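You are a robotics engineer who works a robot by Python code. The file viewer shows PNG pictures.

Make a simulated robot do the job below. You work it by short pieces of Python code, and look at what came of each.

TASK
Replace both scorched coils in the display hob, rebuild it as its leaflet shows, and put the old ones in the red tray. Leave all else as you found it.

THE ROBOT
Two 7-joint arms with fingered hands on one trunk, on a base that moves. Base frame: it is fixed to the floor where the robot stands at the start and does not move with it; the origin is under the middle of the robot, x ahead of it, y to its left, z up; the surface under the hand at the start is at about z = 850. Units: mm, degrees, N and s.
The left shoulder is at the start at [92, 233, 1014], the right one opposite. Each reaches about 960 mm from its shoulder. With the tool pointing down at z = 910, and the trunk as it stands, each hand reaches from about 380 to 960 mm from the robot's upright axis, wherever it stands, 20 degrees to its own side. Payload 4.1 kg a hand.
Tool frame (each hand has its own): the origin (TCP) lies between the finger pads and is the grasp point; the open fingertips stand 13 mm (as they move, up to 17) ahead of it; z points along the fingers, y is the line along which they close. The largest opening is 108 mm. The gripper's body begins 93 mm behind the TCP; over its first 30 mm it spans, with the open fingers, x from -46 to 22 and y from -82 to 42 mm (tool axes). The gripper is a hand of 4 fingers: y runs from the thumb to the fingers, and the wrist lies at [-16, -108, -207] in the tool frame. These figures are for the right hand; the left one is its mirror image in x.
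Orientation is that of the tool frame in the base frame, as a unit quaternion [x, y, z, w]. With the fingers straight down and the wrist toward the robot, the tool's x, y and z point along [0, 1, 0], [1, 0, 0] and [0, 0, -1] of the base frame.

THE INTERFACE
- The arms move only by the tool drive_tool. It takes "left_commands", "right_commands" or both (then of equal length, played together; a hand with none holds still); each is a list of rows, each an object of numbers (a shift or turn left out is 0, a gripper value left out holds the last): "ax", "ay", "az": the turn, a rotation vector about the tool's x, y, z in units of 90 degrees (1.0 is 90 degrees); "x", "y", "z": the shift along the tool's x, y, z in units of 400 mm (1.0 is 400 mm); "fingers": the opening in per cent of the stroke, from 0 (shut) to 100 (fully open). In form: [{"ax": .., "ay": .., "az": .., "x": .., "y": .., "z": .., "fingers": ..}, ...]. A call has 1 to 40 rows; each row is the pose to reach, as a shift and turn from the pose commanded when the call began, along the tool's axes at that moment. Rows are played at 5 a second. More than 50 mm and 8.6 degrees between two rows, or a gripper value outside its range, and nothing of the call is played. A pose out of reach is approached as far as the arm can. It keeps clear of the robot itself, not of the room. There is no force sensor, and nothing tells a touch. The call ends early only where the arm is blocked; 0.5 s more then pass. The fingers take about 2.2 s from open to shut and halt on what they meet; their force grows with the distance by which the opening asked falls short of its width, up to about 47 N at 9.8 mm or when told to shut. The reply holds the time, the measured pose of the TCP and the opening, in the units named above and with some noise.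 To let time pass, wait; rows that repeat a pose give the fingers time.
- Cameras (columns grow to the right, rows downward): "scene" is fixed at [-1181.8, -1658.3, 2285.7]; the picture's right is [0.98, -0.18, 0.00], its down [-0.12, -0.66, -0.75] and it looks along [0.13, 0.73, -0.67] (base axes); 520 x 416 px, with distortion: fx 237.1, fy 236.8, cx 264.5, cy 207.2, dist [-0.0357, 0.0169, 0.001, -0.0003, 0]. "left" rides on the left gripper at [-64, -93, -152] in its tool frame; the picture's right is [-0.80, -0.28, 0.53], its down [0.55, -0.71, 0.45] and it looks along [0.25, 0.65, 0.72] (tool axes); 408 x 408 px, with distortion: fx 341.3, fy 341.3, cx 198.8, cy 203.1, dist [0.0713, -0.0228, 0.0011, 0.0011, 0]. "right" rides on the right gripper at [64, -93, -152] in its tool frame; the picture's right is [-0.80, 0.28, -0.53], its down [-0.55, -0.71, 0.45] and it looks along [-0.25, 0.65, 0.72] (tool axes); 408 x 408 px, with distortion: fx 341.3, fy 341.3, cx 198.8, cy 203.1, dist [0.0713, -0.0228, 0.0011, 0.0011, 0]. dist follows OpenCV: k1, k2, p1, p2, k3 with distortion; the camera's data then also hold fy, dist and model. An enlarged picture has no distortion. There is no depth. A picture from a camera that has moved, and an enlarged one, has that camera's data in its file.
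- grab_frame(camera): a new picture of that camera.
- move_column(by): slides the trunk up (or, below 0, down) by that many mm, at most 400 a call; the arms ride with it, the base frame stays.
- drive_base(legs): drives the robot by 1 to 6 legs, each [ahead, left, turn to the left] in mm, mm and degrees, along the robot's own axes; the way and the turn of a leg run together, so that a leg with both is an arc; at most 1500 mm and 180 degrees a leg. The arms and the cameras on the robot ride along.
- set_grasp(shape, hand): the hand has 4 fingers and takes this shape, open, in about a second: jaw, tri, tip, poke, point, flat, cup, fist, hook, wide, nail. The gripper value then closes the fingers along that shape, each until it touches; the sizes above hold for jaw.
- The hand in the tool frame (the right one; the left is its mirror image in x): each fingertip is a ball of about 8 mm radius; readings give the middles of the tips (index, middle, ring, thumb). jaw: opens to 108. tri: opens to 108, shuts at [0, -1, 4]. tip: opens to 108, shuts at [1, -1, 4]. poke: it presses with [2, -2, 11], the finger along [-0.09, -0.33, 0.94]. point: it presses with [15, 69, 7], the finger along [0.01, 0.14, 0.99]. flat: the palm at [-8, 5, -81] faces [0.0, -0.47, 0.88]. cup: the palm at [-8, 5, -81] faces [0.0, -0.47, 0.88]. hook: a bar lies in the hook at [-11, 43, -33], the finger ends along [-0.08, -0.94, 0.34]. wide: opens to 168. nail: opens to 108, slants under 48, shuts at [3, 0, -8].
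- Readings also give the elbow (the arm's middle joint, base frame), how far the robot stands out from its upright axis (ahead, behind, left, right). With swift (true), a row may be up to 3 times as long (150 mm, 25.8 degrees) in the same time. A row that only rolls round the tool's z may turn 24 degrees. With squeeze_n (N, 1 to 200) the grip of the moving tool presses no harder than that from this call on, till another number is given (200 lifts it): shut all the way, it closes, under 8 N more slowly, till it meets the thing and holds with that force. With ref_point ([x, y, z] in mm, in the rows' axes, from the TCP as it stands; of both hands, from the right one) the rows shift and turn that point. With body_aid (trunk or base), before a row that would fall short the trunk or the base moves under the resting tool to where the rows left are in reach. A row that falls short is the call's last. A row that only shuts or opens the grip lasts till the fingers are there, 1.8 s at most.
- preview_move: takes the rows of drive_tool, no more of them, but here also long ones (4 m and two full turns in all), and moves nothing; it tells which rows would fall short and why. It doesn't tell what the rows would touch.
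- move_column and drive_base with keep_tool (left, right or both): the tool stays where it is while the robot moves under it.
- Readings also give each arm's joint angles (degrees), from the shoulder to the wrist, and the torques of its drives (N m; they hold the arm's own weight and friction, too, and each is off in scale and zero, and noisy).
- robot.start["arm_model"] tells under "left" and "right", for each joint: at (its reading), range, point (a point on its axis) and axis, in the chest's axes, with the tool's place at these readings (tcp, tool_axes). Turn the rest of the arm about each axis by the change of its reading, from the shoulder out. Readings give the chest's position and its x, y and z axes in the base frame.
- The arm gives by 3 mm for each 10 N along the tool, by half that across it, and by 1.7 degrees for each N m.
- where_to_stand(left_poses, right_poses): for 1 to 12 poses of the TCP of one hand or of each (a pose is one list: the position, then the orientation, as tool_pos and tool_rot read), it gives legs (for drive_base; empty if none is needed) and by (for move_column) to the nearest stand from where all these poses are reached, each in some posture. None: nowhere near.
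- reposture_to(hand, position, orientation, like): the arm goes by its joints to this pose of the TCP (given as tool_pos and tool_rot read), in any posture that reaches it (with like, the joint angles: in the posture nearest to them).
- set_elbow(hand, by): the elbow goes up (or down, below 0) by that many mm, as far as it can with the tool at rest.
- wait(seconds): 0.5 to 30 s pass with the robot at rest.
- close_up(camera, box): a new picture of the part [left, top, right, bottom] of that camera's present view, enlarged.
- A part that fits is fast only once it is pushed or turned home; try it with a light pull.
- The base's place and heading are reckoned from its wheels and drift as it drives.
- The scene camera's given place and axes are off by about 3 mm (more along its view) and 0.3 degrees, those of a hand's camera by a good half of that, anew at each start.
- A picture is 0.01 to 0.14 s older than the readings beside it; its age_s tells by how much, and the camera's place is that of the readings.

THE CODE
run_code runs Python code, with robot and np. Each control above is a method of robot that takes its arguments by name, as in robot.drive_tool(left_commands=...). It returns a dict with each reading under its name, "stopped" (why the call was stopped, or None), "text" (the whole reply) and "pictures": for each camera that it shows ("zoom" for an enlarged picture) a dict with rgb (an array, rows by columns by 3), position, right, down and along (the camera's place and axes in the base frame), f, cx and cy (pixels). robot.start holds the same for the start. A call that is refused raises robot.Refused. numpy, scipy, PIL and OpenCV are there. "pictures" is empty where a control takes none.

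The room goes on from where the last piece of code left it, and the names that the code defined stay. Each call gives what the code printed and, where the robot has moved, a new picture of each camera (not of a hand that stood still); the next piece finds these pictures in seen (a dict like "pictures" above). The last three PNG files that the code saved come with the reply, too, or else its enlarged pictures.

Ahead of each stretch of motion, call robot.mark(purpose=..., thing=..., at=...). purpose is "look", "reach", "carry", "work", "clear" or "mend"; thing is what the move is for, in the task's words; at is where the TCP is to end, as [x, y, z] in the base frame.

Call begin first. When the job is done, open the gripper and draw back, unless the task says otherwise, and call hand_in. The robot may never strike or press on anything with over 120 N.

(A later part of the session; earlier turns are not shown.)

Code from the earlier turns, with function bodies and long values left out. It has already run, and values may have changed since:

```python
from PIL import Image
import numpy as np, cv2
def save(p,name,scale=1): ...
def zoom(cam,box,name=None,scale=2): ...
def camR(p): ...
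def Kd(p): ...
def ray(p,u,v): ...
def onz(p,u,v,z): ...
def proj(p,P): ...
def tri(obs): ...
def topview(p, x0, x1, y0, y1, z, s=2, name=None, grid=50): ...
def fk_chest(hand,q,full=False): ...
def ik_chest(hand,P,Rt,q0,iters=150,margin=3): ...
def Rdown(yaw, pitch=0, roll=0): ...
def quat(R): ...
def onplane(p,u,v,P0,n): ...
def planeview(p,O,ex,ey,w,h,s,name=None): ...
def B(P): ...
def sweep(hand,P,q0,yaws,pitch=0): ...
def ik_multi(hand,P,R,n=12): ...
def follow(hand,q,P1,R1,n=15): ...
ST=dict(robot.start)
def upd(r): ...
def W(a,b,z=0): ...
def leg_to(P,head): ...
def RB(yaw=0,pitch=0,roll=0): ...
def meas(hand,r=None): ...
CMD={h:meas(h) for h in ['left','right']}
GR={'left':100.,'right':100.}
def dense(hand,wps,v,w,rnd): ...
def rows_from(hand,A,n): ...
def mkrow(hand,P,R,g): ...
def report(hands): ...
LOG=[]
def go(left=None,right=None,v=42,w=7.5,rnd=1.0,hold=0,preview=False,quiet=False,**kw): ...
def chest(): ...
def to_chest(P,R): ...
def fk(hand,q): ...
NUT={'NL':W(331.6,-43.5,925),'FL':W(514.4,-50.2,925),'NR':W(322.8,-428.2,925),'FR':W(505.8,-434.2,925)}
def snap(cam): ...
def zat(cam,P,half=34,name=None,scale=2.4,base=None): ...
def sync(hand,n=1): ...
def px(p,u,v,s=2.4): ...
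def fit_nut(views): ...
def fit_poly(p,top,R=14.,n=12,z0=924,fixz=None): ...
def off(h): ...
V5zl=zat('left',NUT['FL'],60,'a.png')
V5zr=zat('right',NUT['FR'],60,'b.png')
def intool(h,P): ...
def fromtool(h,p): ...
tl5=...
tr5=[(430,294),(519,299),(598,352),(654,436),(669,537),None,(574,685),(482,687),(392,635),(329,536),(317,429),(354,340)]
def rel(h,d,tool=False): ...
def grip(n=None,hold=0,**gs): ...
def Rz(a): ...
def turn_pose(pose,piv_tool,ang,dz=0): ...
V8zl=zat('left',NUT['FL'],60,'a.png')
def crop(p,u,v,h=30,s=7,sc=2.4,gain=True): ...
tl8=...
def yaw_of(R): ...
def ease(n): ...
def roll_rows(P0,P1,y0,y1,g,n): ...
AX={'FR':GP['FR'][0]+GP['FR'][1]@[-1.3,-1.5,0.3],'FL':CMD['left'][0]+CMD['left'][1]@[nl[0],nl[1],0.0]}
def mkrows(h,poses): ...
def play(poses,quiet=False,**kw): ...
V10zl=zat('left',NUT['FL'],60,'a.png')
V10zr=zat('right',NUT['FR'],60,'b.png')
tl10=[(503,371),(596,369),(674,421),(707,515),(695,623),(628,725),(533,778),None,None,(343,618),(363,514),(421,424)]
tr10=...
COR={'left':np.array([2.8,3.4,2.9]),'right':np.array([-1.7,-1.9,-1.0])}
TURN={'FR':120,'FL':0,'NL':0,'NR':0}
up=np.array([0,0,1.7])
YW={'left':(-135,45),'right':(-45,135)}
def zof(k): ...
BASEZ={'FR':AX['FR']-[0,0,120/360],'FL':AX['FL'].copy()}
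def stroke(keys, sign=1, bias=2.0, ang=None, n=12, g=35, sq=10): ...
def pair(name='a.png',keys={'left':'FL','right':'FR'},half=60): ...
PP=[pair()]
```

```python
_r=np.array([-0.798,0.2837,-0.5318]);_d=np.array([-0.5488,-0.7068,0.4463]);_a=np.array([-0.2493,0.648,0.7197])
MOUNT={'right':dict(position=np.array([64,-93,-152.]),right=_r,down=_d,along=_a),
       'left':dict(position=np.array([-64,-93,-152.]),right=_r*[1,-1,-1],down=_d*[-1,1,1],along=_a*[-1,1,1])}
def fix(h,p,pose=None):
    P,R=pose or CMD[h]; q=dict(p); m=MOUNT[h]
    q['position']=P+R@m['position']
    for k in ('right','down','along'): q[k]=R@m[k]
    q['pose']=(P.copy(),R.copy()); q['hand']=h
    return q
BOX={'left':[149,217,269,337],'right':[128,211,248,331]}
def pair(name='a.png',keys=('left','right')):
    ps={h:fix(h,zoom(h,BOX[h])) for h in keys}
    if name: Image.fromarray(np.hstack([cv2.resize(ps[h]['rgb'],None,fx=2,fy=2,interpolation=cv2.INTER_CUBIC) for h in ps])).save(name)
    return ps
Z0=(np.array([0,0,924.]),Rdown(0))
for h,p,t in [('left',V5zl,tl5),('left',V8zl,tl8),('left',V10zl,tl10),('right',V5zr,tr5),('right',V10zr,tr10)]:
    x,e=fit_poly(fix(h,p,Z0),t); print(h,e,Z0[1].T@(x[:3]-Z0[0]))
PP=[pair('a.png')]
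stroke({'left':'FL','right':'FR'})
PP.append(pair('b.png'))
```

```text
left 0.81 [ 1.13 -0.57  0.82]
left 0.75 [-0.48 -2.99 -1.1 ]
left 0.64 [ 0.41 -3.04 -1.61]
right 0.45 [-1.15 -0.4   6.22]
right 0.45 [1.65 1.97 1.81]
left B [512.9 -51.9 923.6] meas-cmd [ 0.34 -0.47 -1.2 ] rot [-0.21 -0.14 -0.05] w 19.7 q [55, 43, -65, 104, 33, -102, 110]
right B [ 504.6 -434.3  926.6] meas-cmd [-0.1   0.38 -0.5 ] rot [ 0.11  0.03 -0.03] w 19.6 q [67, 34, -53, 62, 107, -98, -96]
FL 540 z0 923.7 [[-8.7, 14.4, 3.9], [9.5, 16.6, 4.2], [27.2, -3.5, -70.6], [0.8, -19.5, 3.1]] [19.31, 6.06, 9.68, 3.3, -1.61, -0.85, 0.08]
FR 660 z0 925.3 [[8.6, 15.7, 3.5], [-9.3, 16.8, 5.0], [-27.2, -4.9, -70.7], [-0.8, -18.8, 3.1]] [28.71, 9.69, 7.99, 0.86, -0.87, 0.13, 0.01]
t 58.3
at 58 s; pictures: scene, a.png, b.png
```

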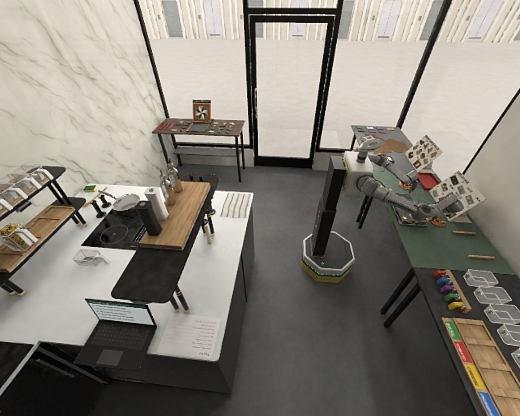

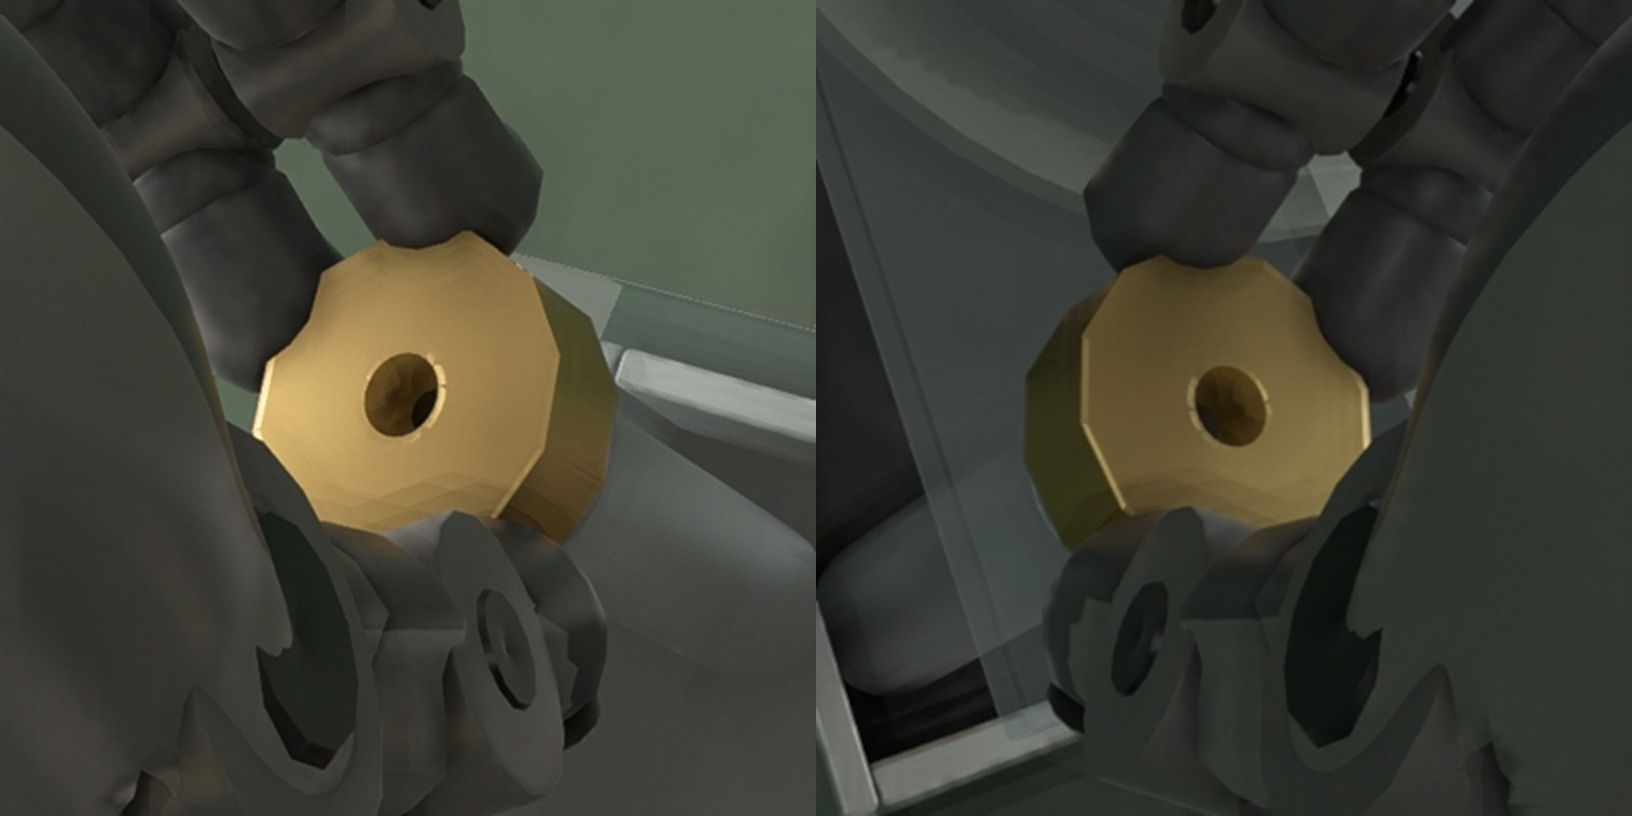

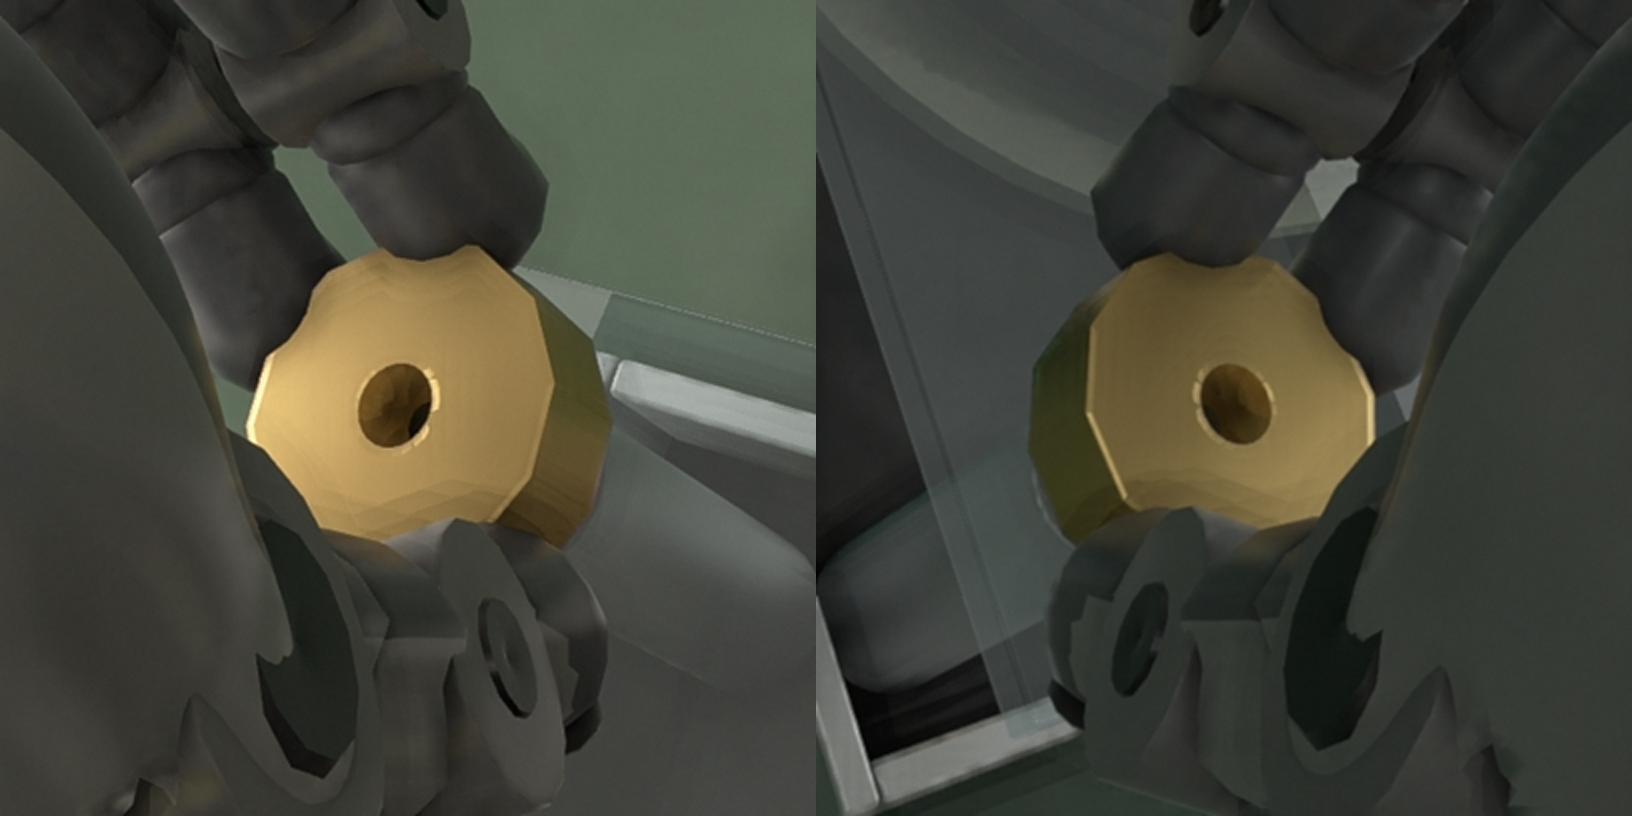

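```python
def dz(h): return meas(h)[0][2]-CMD[h][0][2]
for i in range(3):
    stroke({'left':'FL','right':'FR'},bias=2.5)
    PP.append(pair('abc'[i]+'.png'))
    if dz('left')>0.3 or dz('right')>0.0: break
```

```text
left B [512.7 -51.8 926.1] meas-cmd [ 0.14 -0.27  0.3 ] rot [-0.51  0.03  0.11] w 18.7 q [57, 44, -67, 105, 34, -101, 112]
right B [ 505.2 -435.9  927.9] meas-cmd [ 0.1  -1.32 -0.2 ] rot [ 0.03 -0.11  0.08] w 20.5 q [67, 35, -55, 62, 108, -97, -96]
FL 720 z0 925.7 [[-10.1, 14.8, 4.0], [10.1, 16.7, 4.7], [27.0, -4.1, -70.4], [0.9, -19.4, 3.8]] [17.4, 4.85, 8.86, 3.68, -0.91, -0.75, -0.03]
FR 840 z0 925.2 [[9.8, 15.5, 4.1], [-8.7, 18.3, 3.9], [-27.6, -5.0, -71.0], [-0.7, -18.0, 3.1]] [28.65, 7.93, 7.71, 2.04, -0.14, 0.36, 0.02]
t 66.7
at 67 s; pictures: scene, a.png
```

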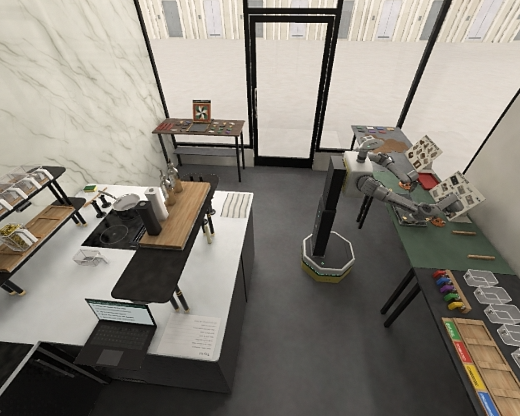

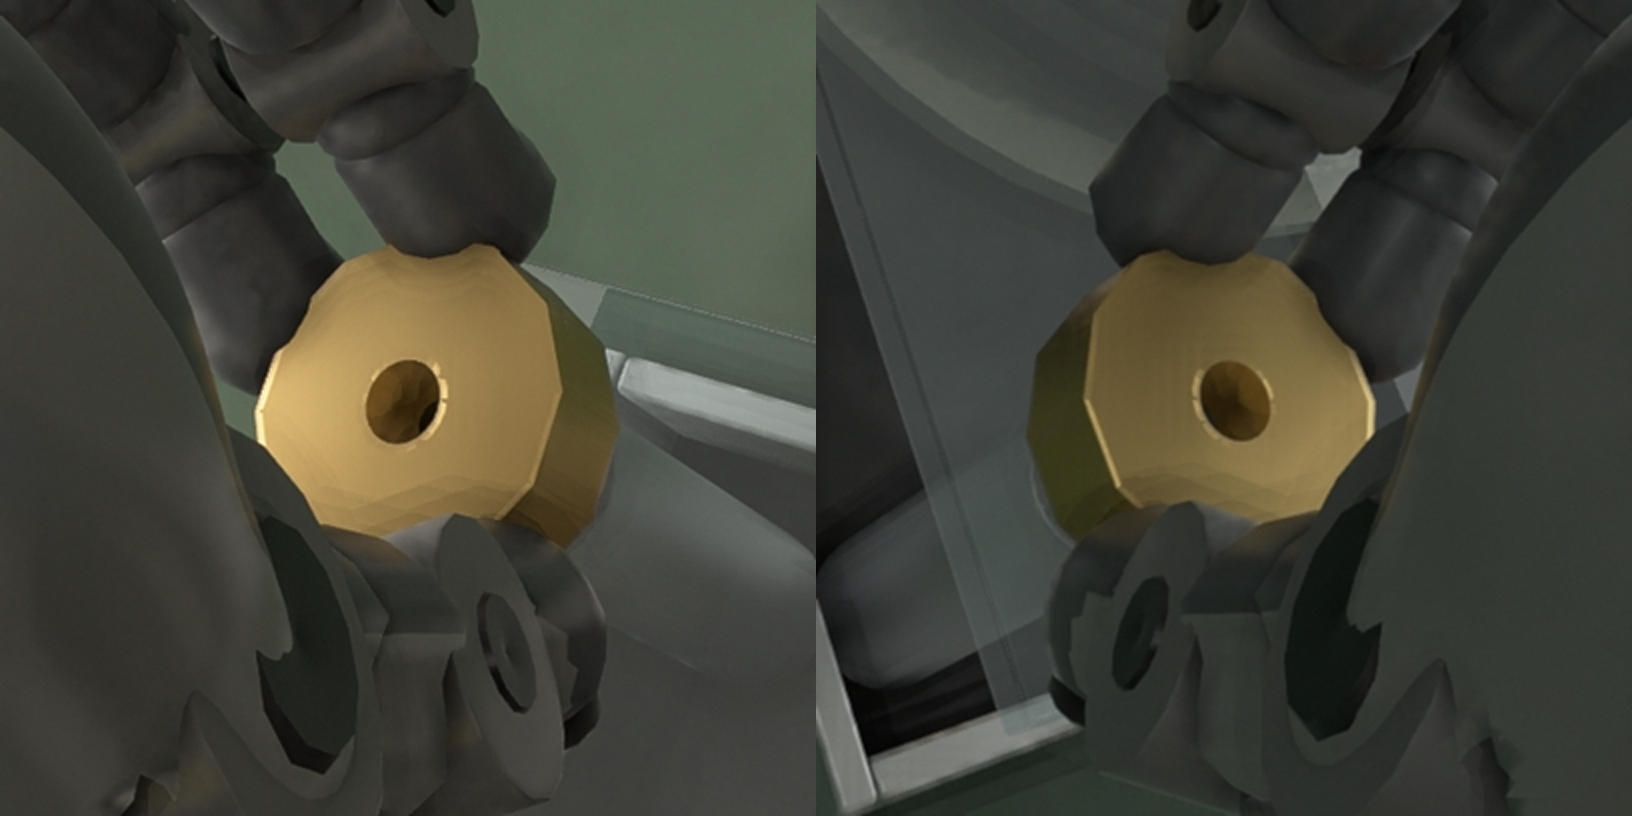

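```python
def hole_c(p,guess,rad=28):
    im=p['rgb'].astype(float); g=cv2.GaussianBlur(im[:,:,0],(0,0),0.8); u,v=guess
    Y,X=np.mgrid[:g.shape[0],:g.shape[1]]
    for it in range(3):
        rr=np.hypot(X-u,Y-v); ring=np.median(g[(rr>rad)&(rr<rad+8)]); inner=np.median(g[rr<12])
        m=((g<(0.65*ring+0.35*inner))&(rr<rad+4)).astype(np.uint8)
        cs,_=cv2.findContours(m,cv2.RETR_EXTERNAL,cv2.CHAIN_APPROX_NONE); c=max(cs,key=cv2.contourArea)
        (u,v),ax,an=cv2.fitEllipse(cv2.convexHull(c))
    return np.array([u,v]),ax
def match(p0,p1,c,h=16,s=22):
    a=cv2.cvtColor(p0['rgb'],cv2.COLOR_RGB2GRAY); b=cv2.cvtColor(p1['rgb'],cv2.COLOR_RGB2GRAY)
    a=cv2.copyMakeBorder(a,60,60,60,60,cv2.BORDER_REPLICATE); b=cv2.copyMakeBorder(b,60,60,60,60,cv2.BORDER_REPLICATE)
    u,v=int(c[0])+60,int(c[1])+60
    R=cv2.matchTemplate(b[v-h-s:v+h+s+1,u-h-s:u+h+s+1],a[v-h:v+h+1,u-h:u+h+1],cv2.TM_CCOEFF_NORMED)
    j,i=np.unravel_index(R.argmax(),R.shape); d=np.array([i-s,j-s],float)
    if 0<i<2*s: d[0]+=0.5*(R[j,i-1]-R[j,i+1])/(R[j,i-1]-2*R[j,i]+R[j,i+1])
    if 0<j<2*s: d[1]+=0.5*(R[j-1,i]-R[j+1,i])/(R[j-1,i]-2*R[j,i]+R[j+1,i])
    return d,R.max()
BG={'left':(328,190),'right':(30,380)}
def rise(h,p0,p1,bg=None):
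    c0,_=hole_c(p0,(204,202)); c1,_=hole_c(p1,(204,202)); d,q=match(p0,p1,bg or BG[h])
    dirv=np.array([0.83,0.55]) if h=='left' else np.array([-0.83,0.55])
    return round(float((d-(c1-c0)*0.8)@dirv/2.7),2),round(float(q),2)
for i in range(len(PP)): print([(rise(h,PP[0][h],PP[i][h]),hole_c(PP[i][h],(204,202))[0]) for h in ('left','right')])
```

```text
[((0.02, 1.0), array([200.41, 197.22])), ((-0.0, 1.0), array([206.08, 202.87]))]
[((0.86, 0.99), array([197.34, 202.44])), ((0.38, 0.99), array([208.9 , 201.83]))]
[((0.42, 0.99), array([201.11, 200.71])), ((0.59, 0.99), array([208.45, 200.08]))]
at 67 s; pictures: none, as the robot has not moved
```

```python
for i in range(3):
    stroke({'left':'FL','right':'FR'},bias=2.5)
    PP.append(pair('abc'[i]+'.png'))
    inc={h:rise(h,PP[-2][h],PP[-1][h]) for h in ('left','right')}; print(inc,{h:rise(h,PP[0][h],PP[-1][h]) for h in inc})
    if max(v[0] for v in inc.values())>1.3: break
```

```text
left B [510.9 -50.7 926.8] meas-cmd [-1.26  1.23  0.5 ] rot [-0.33 -0.34  0.11] w 19.3 q [59, 45, -70, 105, 36, -100, 114]
right B [ 504.2 -436.3  927.7] meas-cmd [-1.   -1.42 -0.9 ] rot [ 0.19  0.17 -0.17] w 22.1 q [68, 35, -57, 62, 110, -96, -96]
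FL 900 z0 924.8 [[-9.1, 14.9, 4.6], [9.1, 16.8, 4.4], [26.6, -4.0, -71.2], [1.3, -18.9, 2.9]] [18.15, 4.16, 9.49, 2.69, -1.27, -0.29, 0.13]
FR 1020 z0 925.0 [[9.2, 16.0, 4.2], [-10.3, 17.1, 4.3], [-27.4, -3.9, -71.5], [-0.9, -19.3, 2.0]] [28.5, 7.96, 7.99, 0.59, -0.67, 0.45, -0.12]
t 75.0
{'left': (1.3, 0.99), 'right': (0.67, 0.99)} {'left': (1.73, 0.99), 'right': (1.28, 1.0)}
left B [512.2 -51.2 926.5] meas-cmd [-0.16  0.43 -0.3 ] rot [-0.31 -0.08 -0.05] w 18.8 q [61, 46, -73, 105, 38, -98, 116]
right B [ 504.4 -436.1  928.6] meas-cmd [-0.7  -1.32 -0.5 ] rot [ 0.08  0.14 -0.28] w 19.9 q [69, 36, -58, 62, 111, -96, -97]
FL 1080 z0 926.4 [[-9.3, 15.7, 4.9], [9.2, 16.1, 4.0], [27.8, -4.8, -71.7], [1.0, -19.3, 3.0]] [19.4, 3.02, 9.31, 3.81, -1.21, 0.2, -0.04]
FR 1200 z0 926.2 [[9.6, 15.6, 4.4], [-10.1, 16.2, 4.9], [-27.3, -3.9, -70.7], [-2.3, -18.1, 2.8]] [28.91, 7.28, 8.23, 1.67, -0.09, 0.23, 0.01]
t 84.3
{'left': (0.07, 0.99), 'right': (0.4, 1.0)} {'left': (2.03, 0.99), 'right': (1.67, 1.0)}
left B [510.3 -50.9 927.2] meas-cmd [-1.96  1.13 -0.1 ] rot [-0.27 -0.24  0.21] w 20.8 q [60, 46, -72, 105, 37, -99, 115]
right B [ 503.7 -435.5  927.3] meas-cmd [-1.3  -0.52 -2.3 ] rot [ 0.03 -0.11 -0.28] w 18.7 q [69, 36, -59, 62, 111, -95, -97]
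FL 1260 z0 926.1 [[-8.8, 18.2, 3.7], [9.3, 15.6, 4.4], [26.7, -5.5, -70.4], [0.7, -18.8, 3.5]] [18.56, 5.27, 10.35, 2.69, -1.75, -0.27, 0.01]
FR 1380 z0 926.5 [[10.8, 16.1, 5.0], [-9.5, 17.0, 3.6], [-27.8, -5.7, -71.4], [-1.3, -19.0, 2.6]] [28.81, 10.18, 8.26, 0.31, -1.06, 0.15, -0.04]
t 93.5
{'left': (0.89, 0.99), 'right': (0.21, 1.0)} {'left': (3.27, 0.99), 'right': (1.88, 0.99)}
at 93 s; pictures: scene, a.png, b.png, c.png
```

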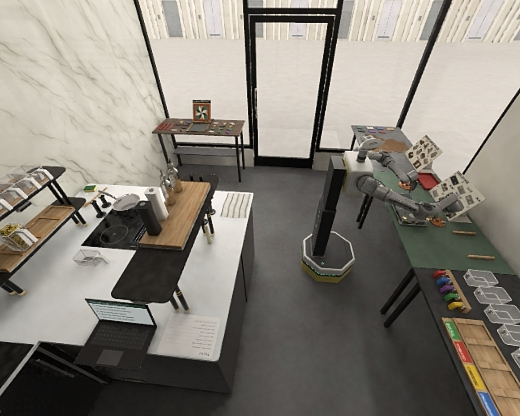

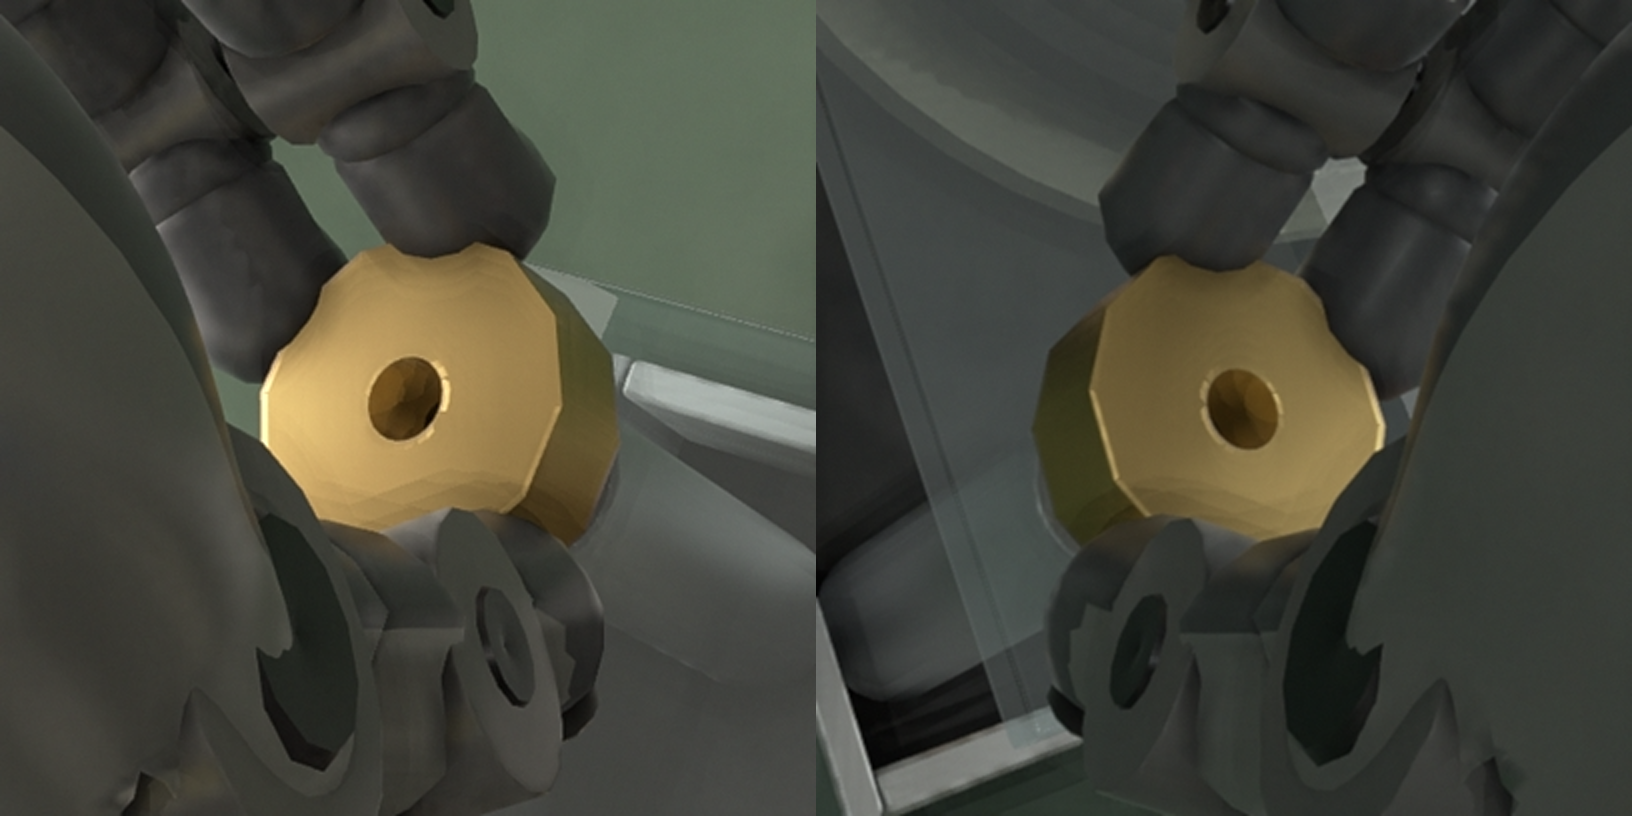

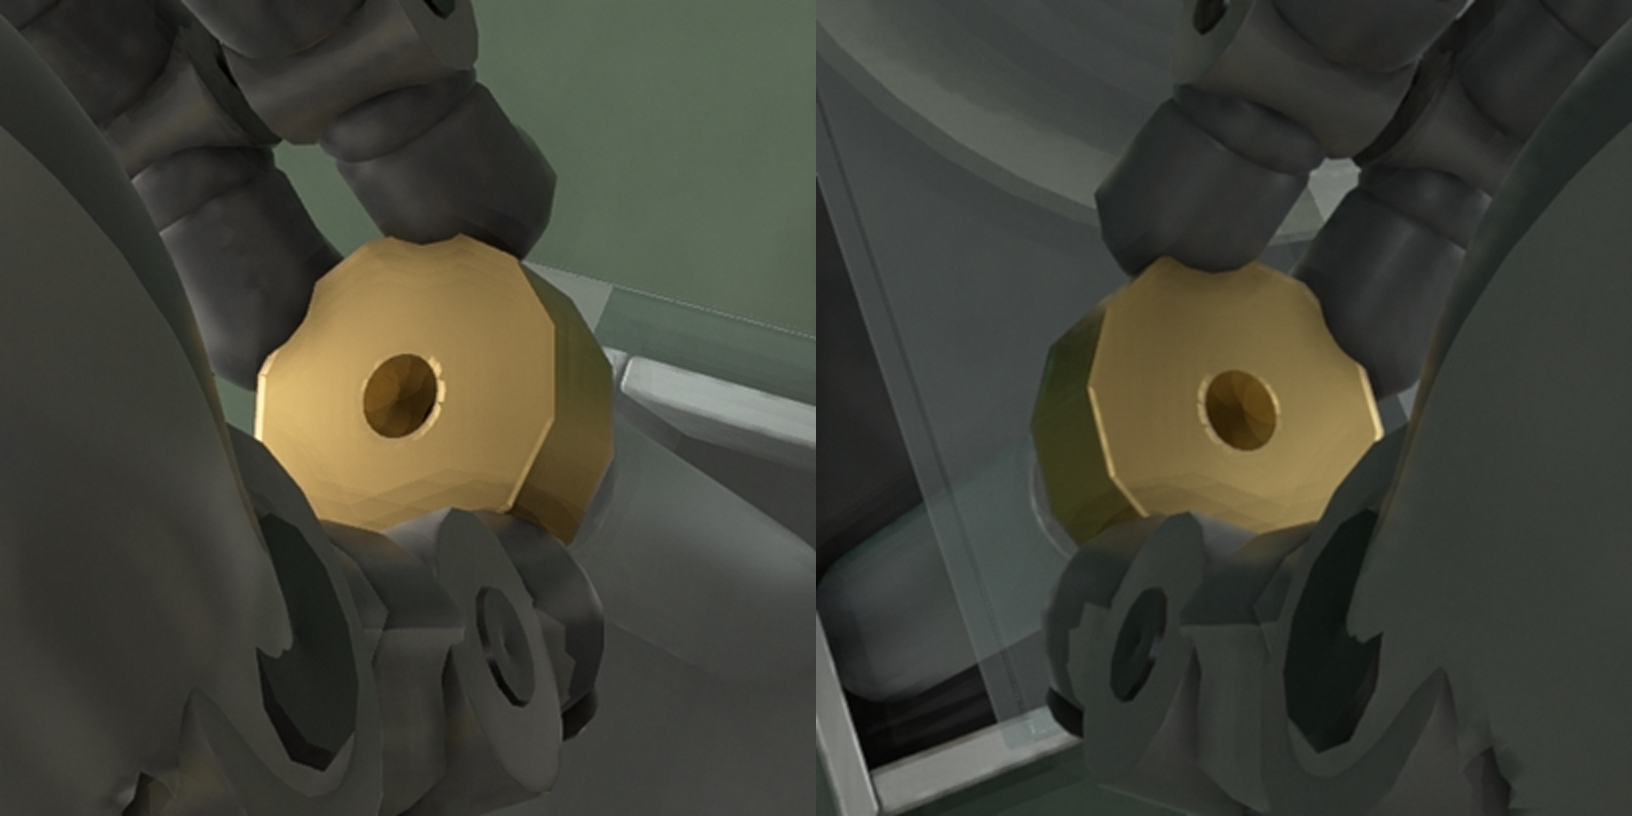

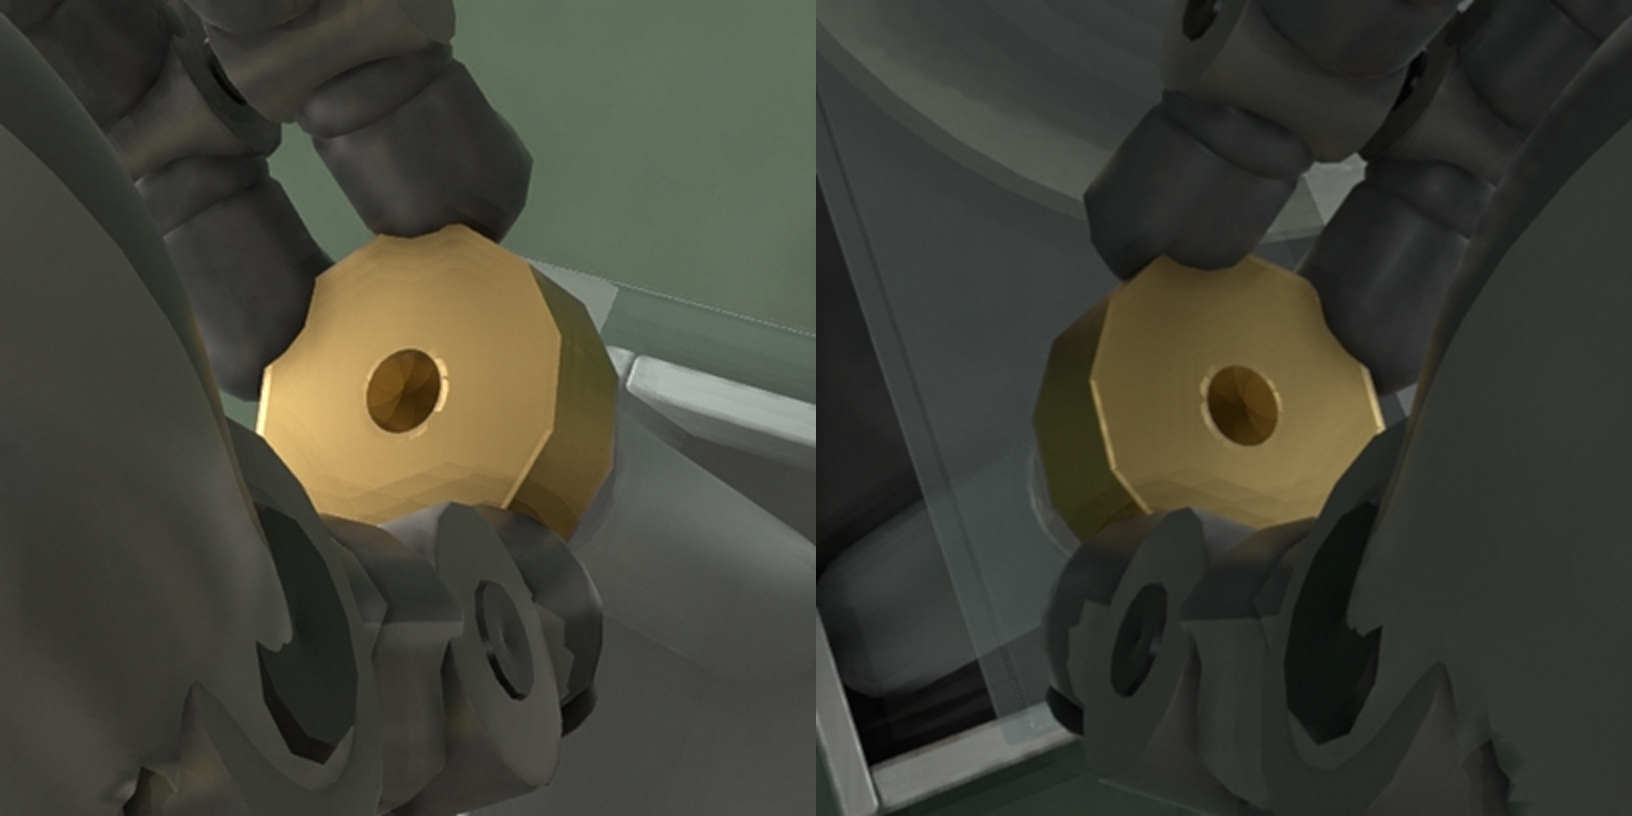

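```python
for i in range(3):
    stroke({'left':'FL','right':'FR'},bias=2.5)
    PP.append(pair('a.png'))
    inc={h:rise(h,PP[-2][h],PP[-1][h]) for h in ('left','right')}; print(inc,{h:rise(h,PP[0][h],PP[-1][h]) for h in inc})
    if max(v[0] for v in inc.values())>1.3: break
```

```text
left B [511.2 -51.1 927.6] meas-cmd [-1.16  0.73 -0.2 ] rot [-0.26  0.01 -0.3 ] w 20.0 q [63, 48, -76, 106, 40, -96, 117]
right B [ 503.2 -434.   929.2] meas-cmd [-1.4   1.08 -0.9 ] rot [ 0.11  0.03 -0.28] w 18.1 q [70, 36, -60, 62, 113, -94, -97]
FL 1440 z0 928.5 [[-8.9, 16.5, 3.6], [10.5, 15.1, 4.4], [27.0, -3.6, -70.6], [1.2, -18.9, 2.4]] [19.06, 4.83, 9.85, 2.14, -1.43, 0.09, 0.02]
FR 1560 z0 927.9 [[9.2, 14.7, 4.9], [-9.0, 15.9, 3.8], [-27.5, -4.4, -71.6], [-0.9, -19.8, 3.1]] [27.1, 7.44, 7.45, 1.12, -0.15, 0.13, 0.07]
t 103.7
{'left': (-0.17, 0.98), 'right': (3.4, 0.99)} {'left': (2.34, 0.99), 'right': (5.29, 0.99)}
at 104 s; pictures: scene, a.png
```

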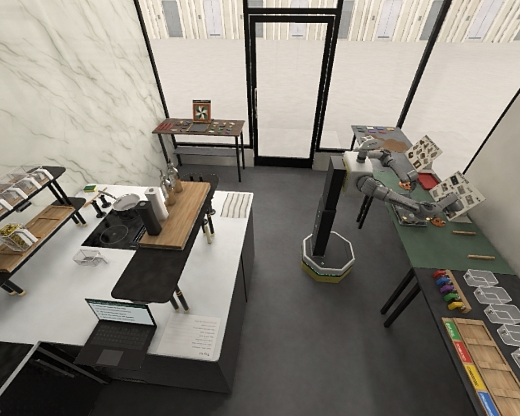

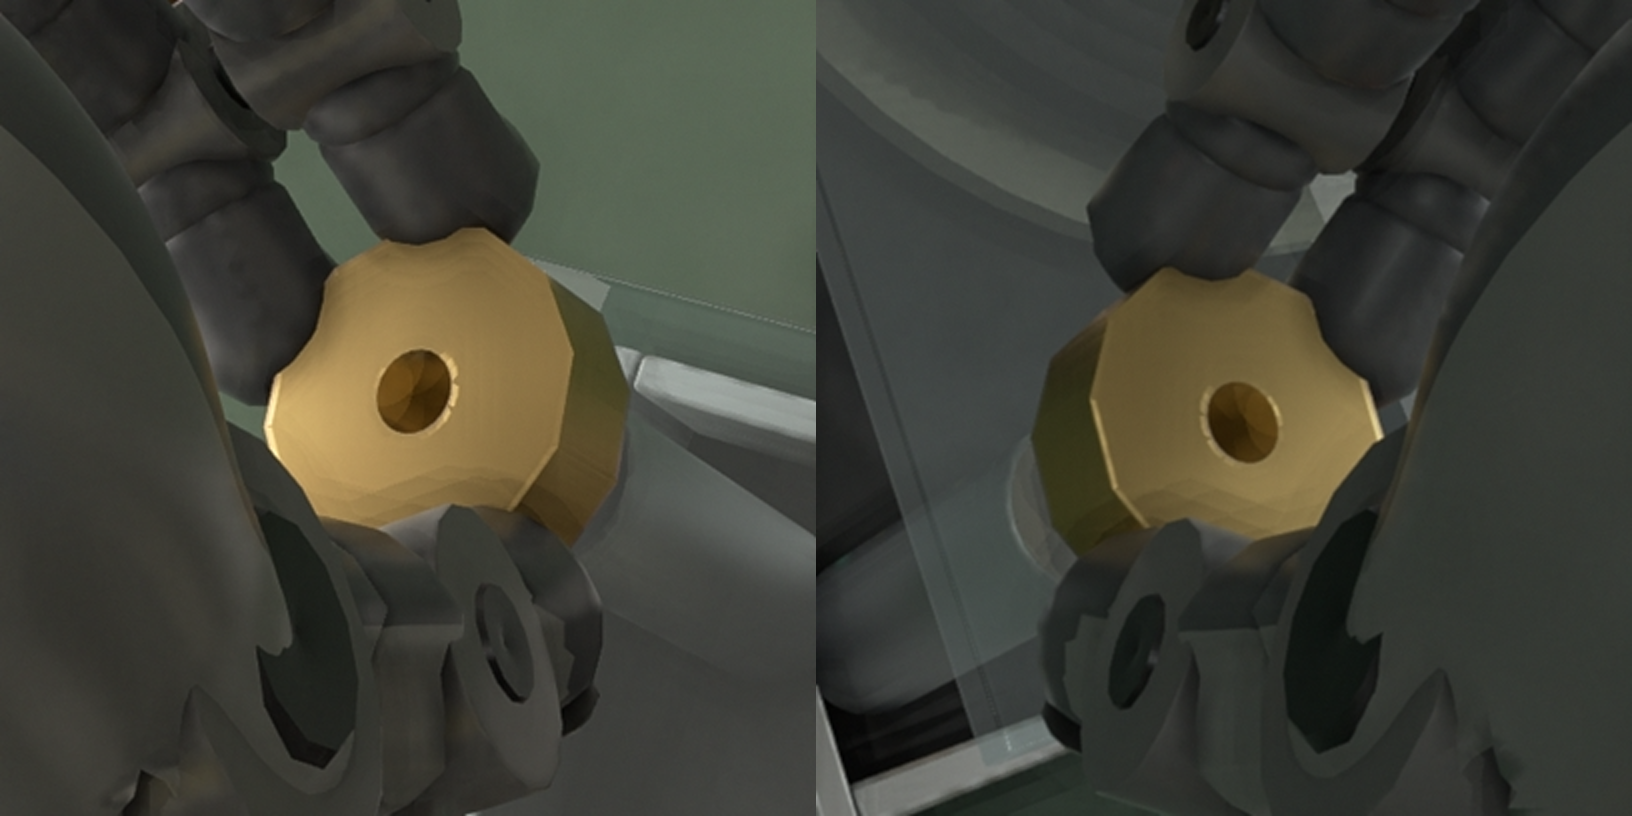

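```python
stroke({'left':'FL'},bias=3.0,ang=120,n=8)
PL=pair('a.png')
```

```text
left B [512.  -50.6 929.6] meas-cmd [-0.26  1.03  0.97] rot [-0.2  -0.12 -0.3 ] w 19.8 q [57, 60, -73, 109, 40, -54, 61]
FL 1560 z0 927.3 [[-9.6, 15.3, 3.7], [8.8, 13.2, 3.4], [27.2, -3.9, -71.4], [1.0, -20.6, 3.0]] [15.88, 6.33, 9.48, 4.06, -0.6, 1.33, 0.08]
t 111.5
at 112 s; pictures: scene, left, a.png
```

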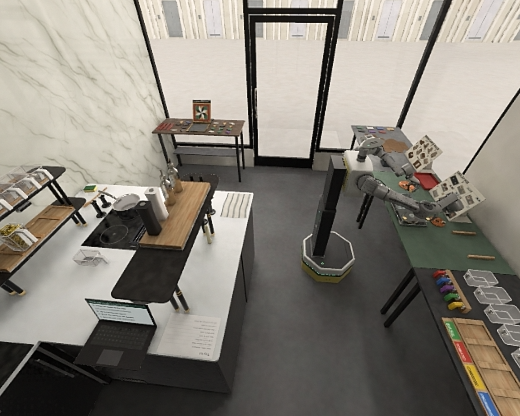

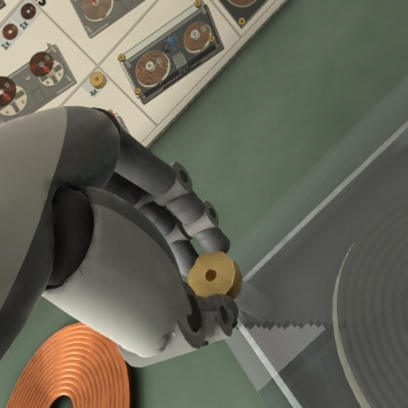

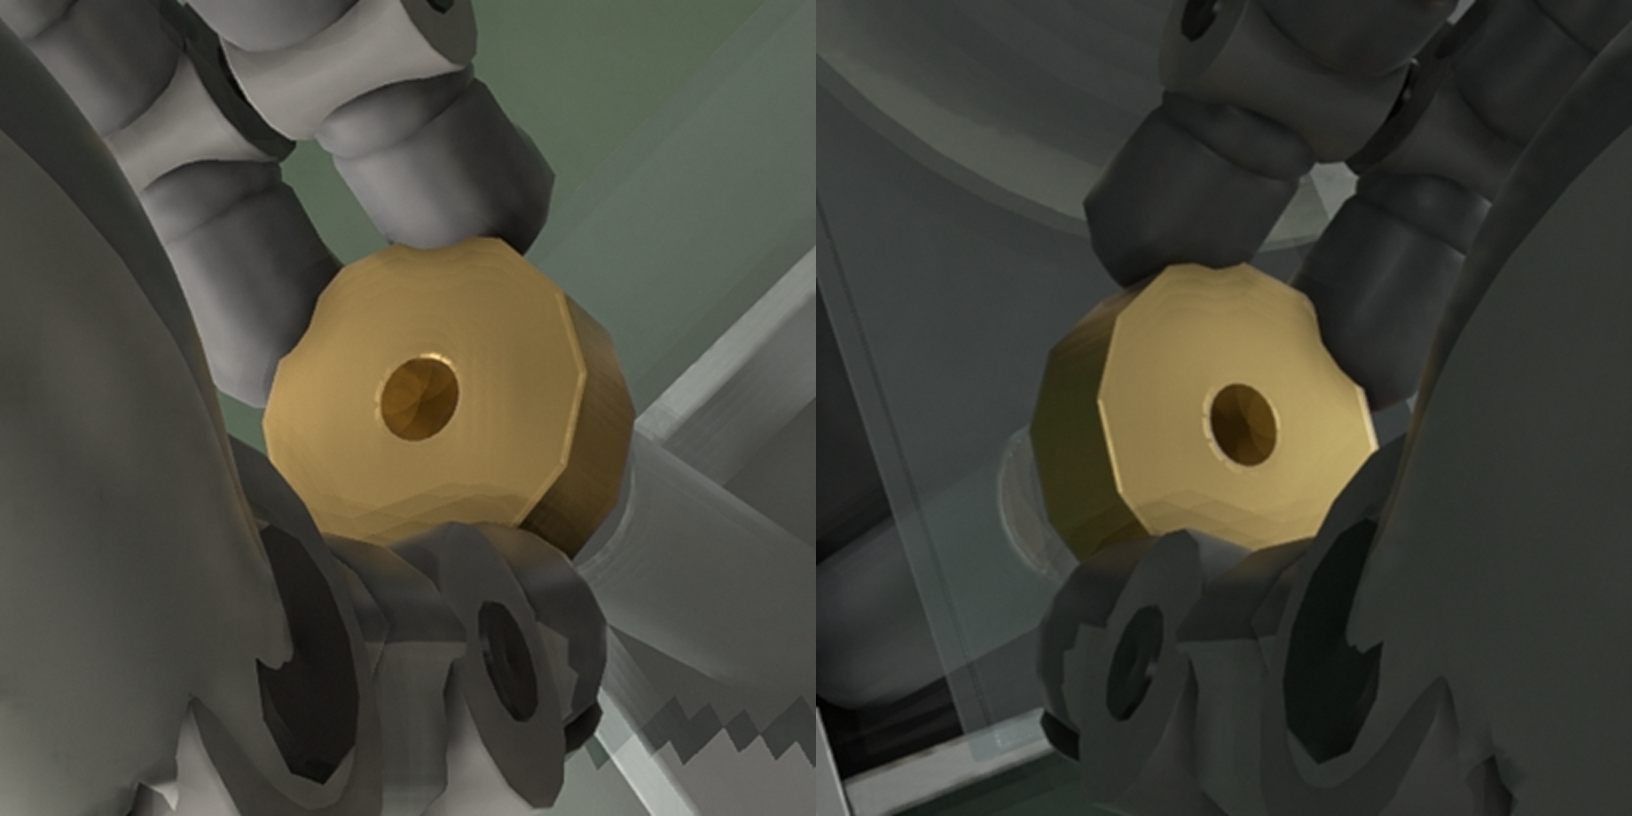

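```python
robot.mark(purpose='carry',thing='far nuts',at=rel('left',[0,0,22]).tolist())
go(left=[(rel('left',[0,0,5]),None,None,3),(rel('left',[0,0,24]),None,None,10)],right=[(rel('right',[0,0,5]),None,None,3),(rel('right',[0,0,24]),None,None,10)],rnd=0.5)
PU=pair('a.png')
STUDV={'FL':fix('left',zoom('left',[190,260,290,360],'b.png',2.4)),'FR':fix('right',zoom('right',[110,260,210,360],'c.png',2.4))}
```

```text
left B [513.1 -52.6 953.5] meas-cmd [ 0.34 -1.17  0.87] rot [-0.2  -0.12 -0.3 ] w 18.1 q [59, 61, -72, 111, 43, -56, 60]
right B [ 505.1 -433.3  954.1] meas-cmd [0.6  1.28 0.  ] rot [ 0.    0.   -0.28] w 19.6 q [71, 37, -59, 63, 113, -96, -95]
at 114 s; pictures: scene, right, left, a.png, b.png, c.png
```

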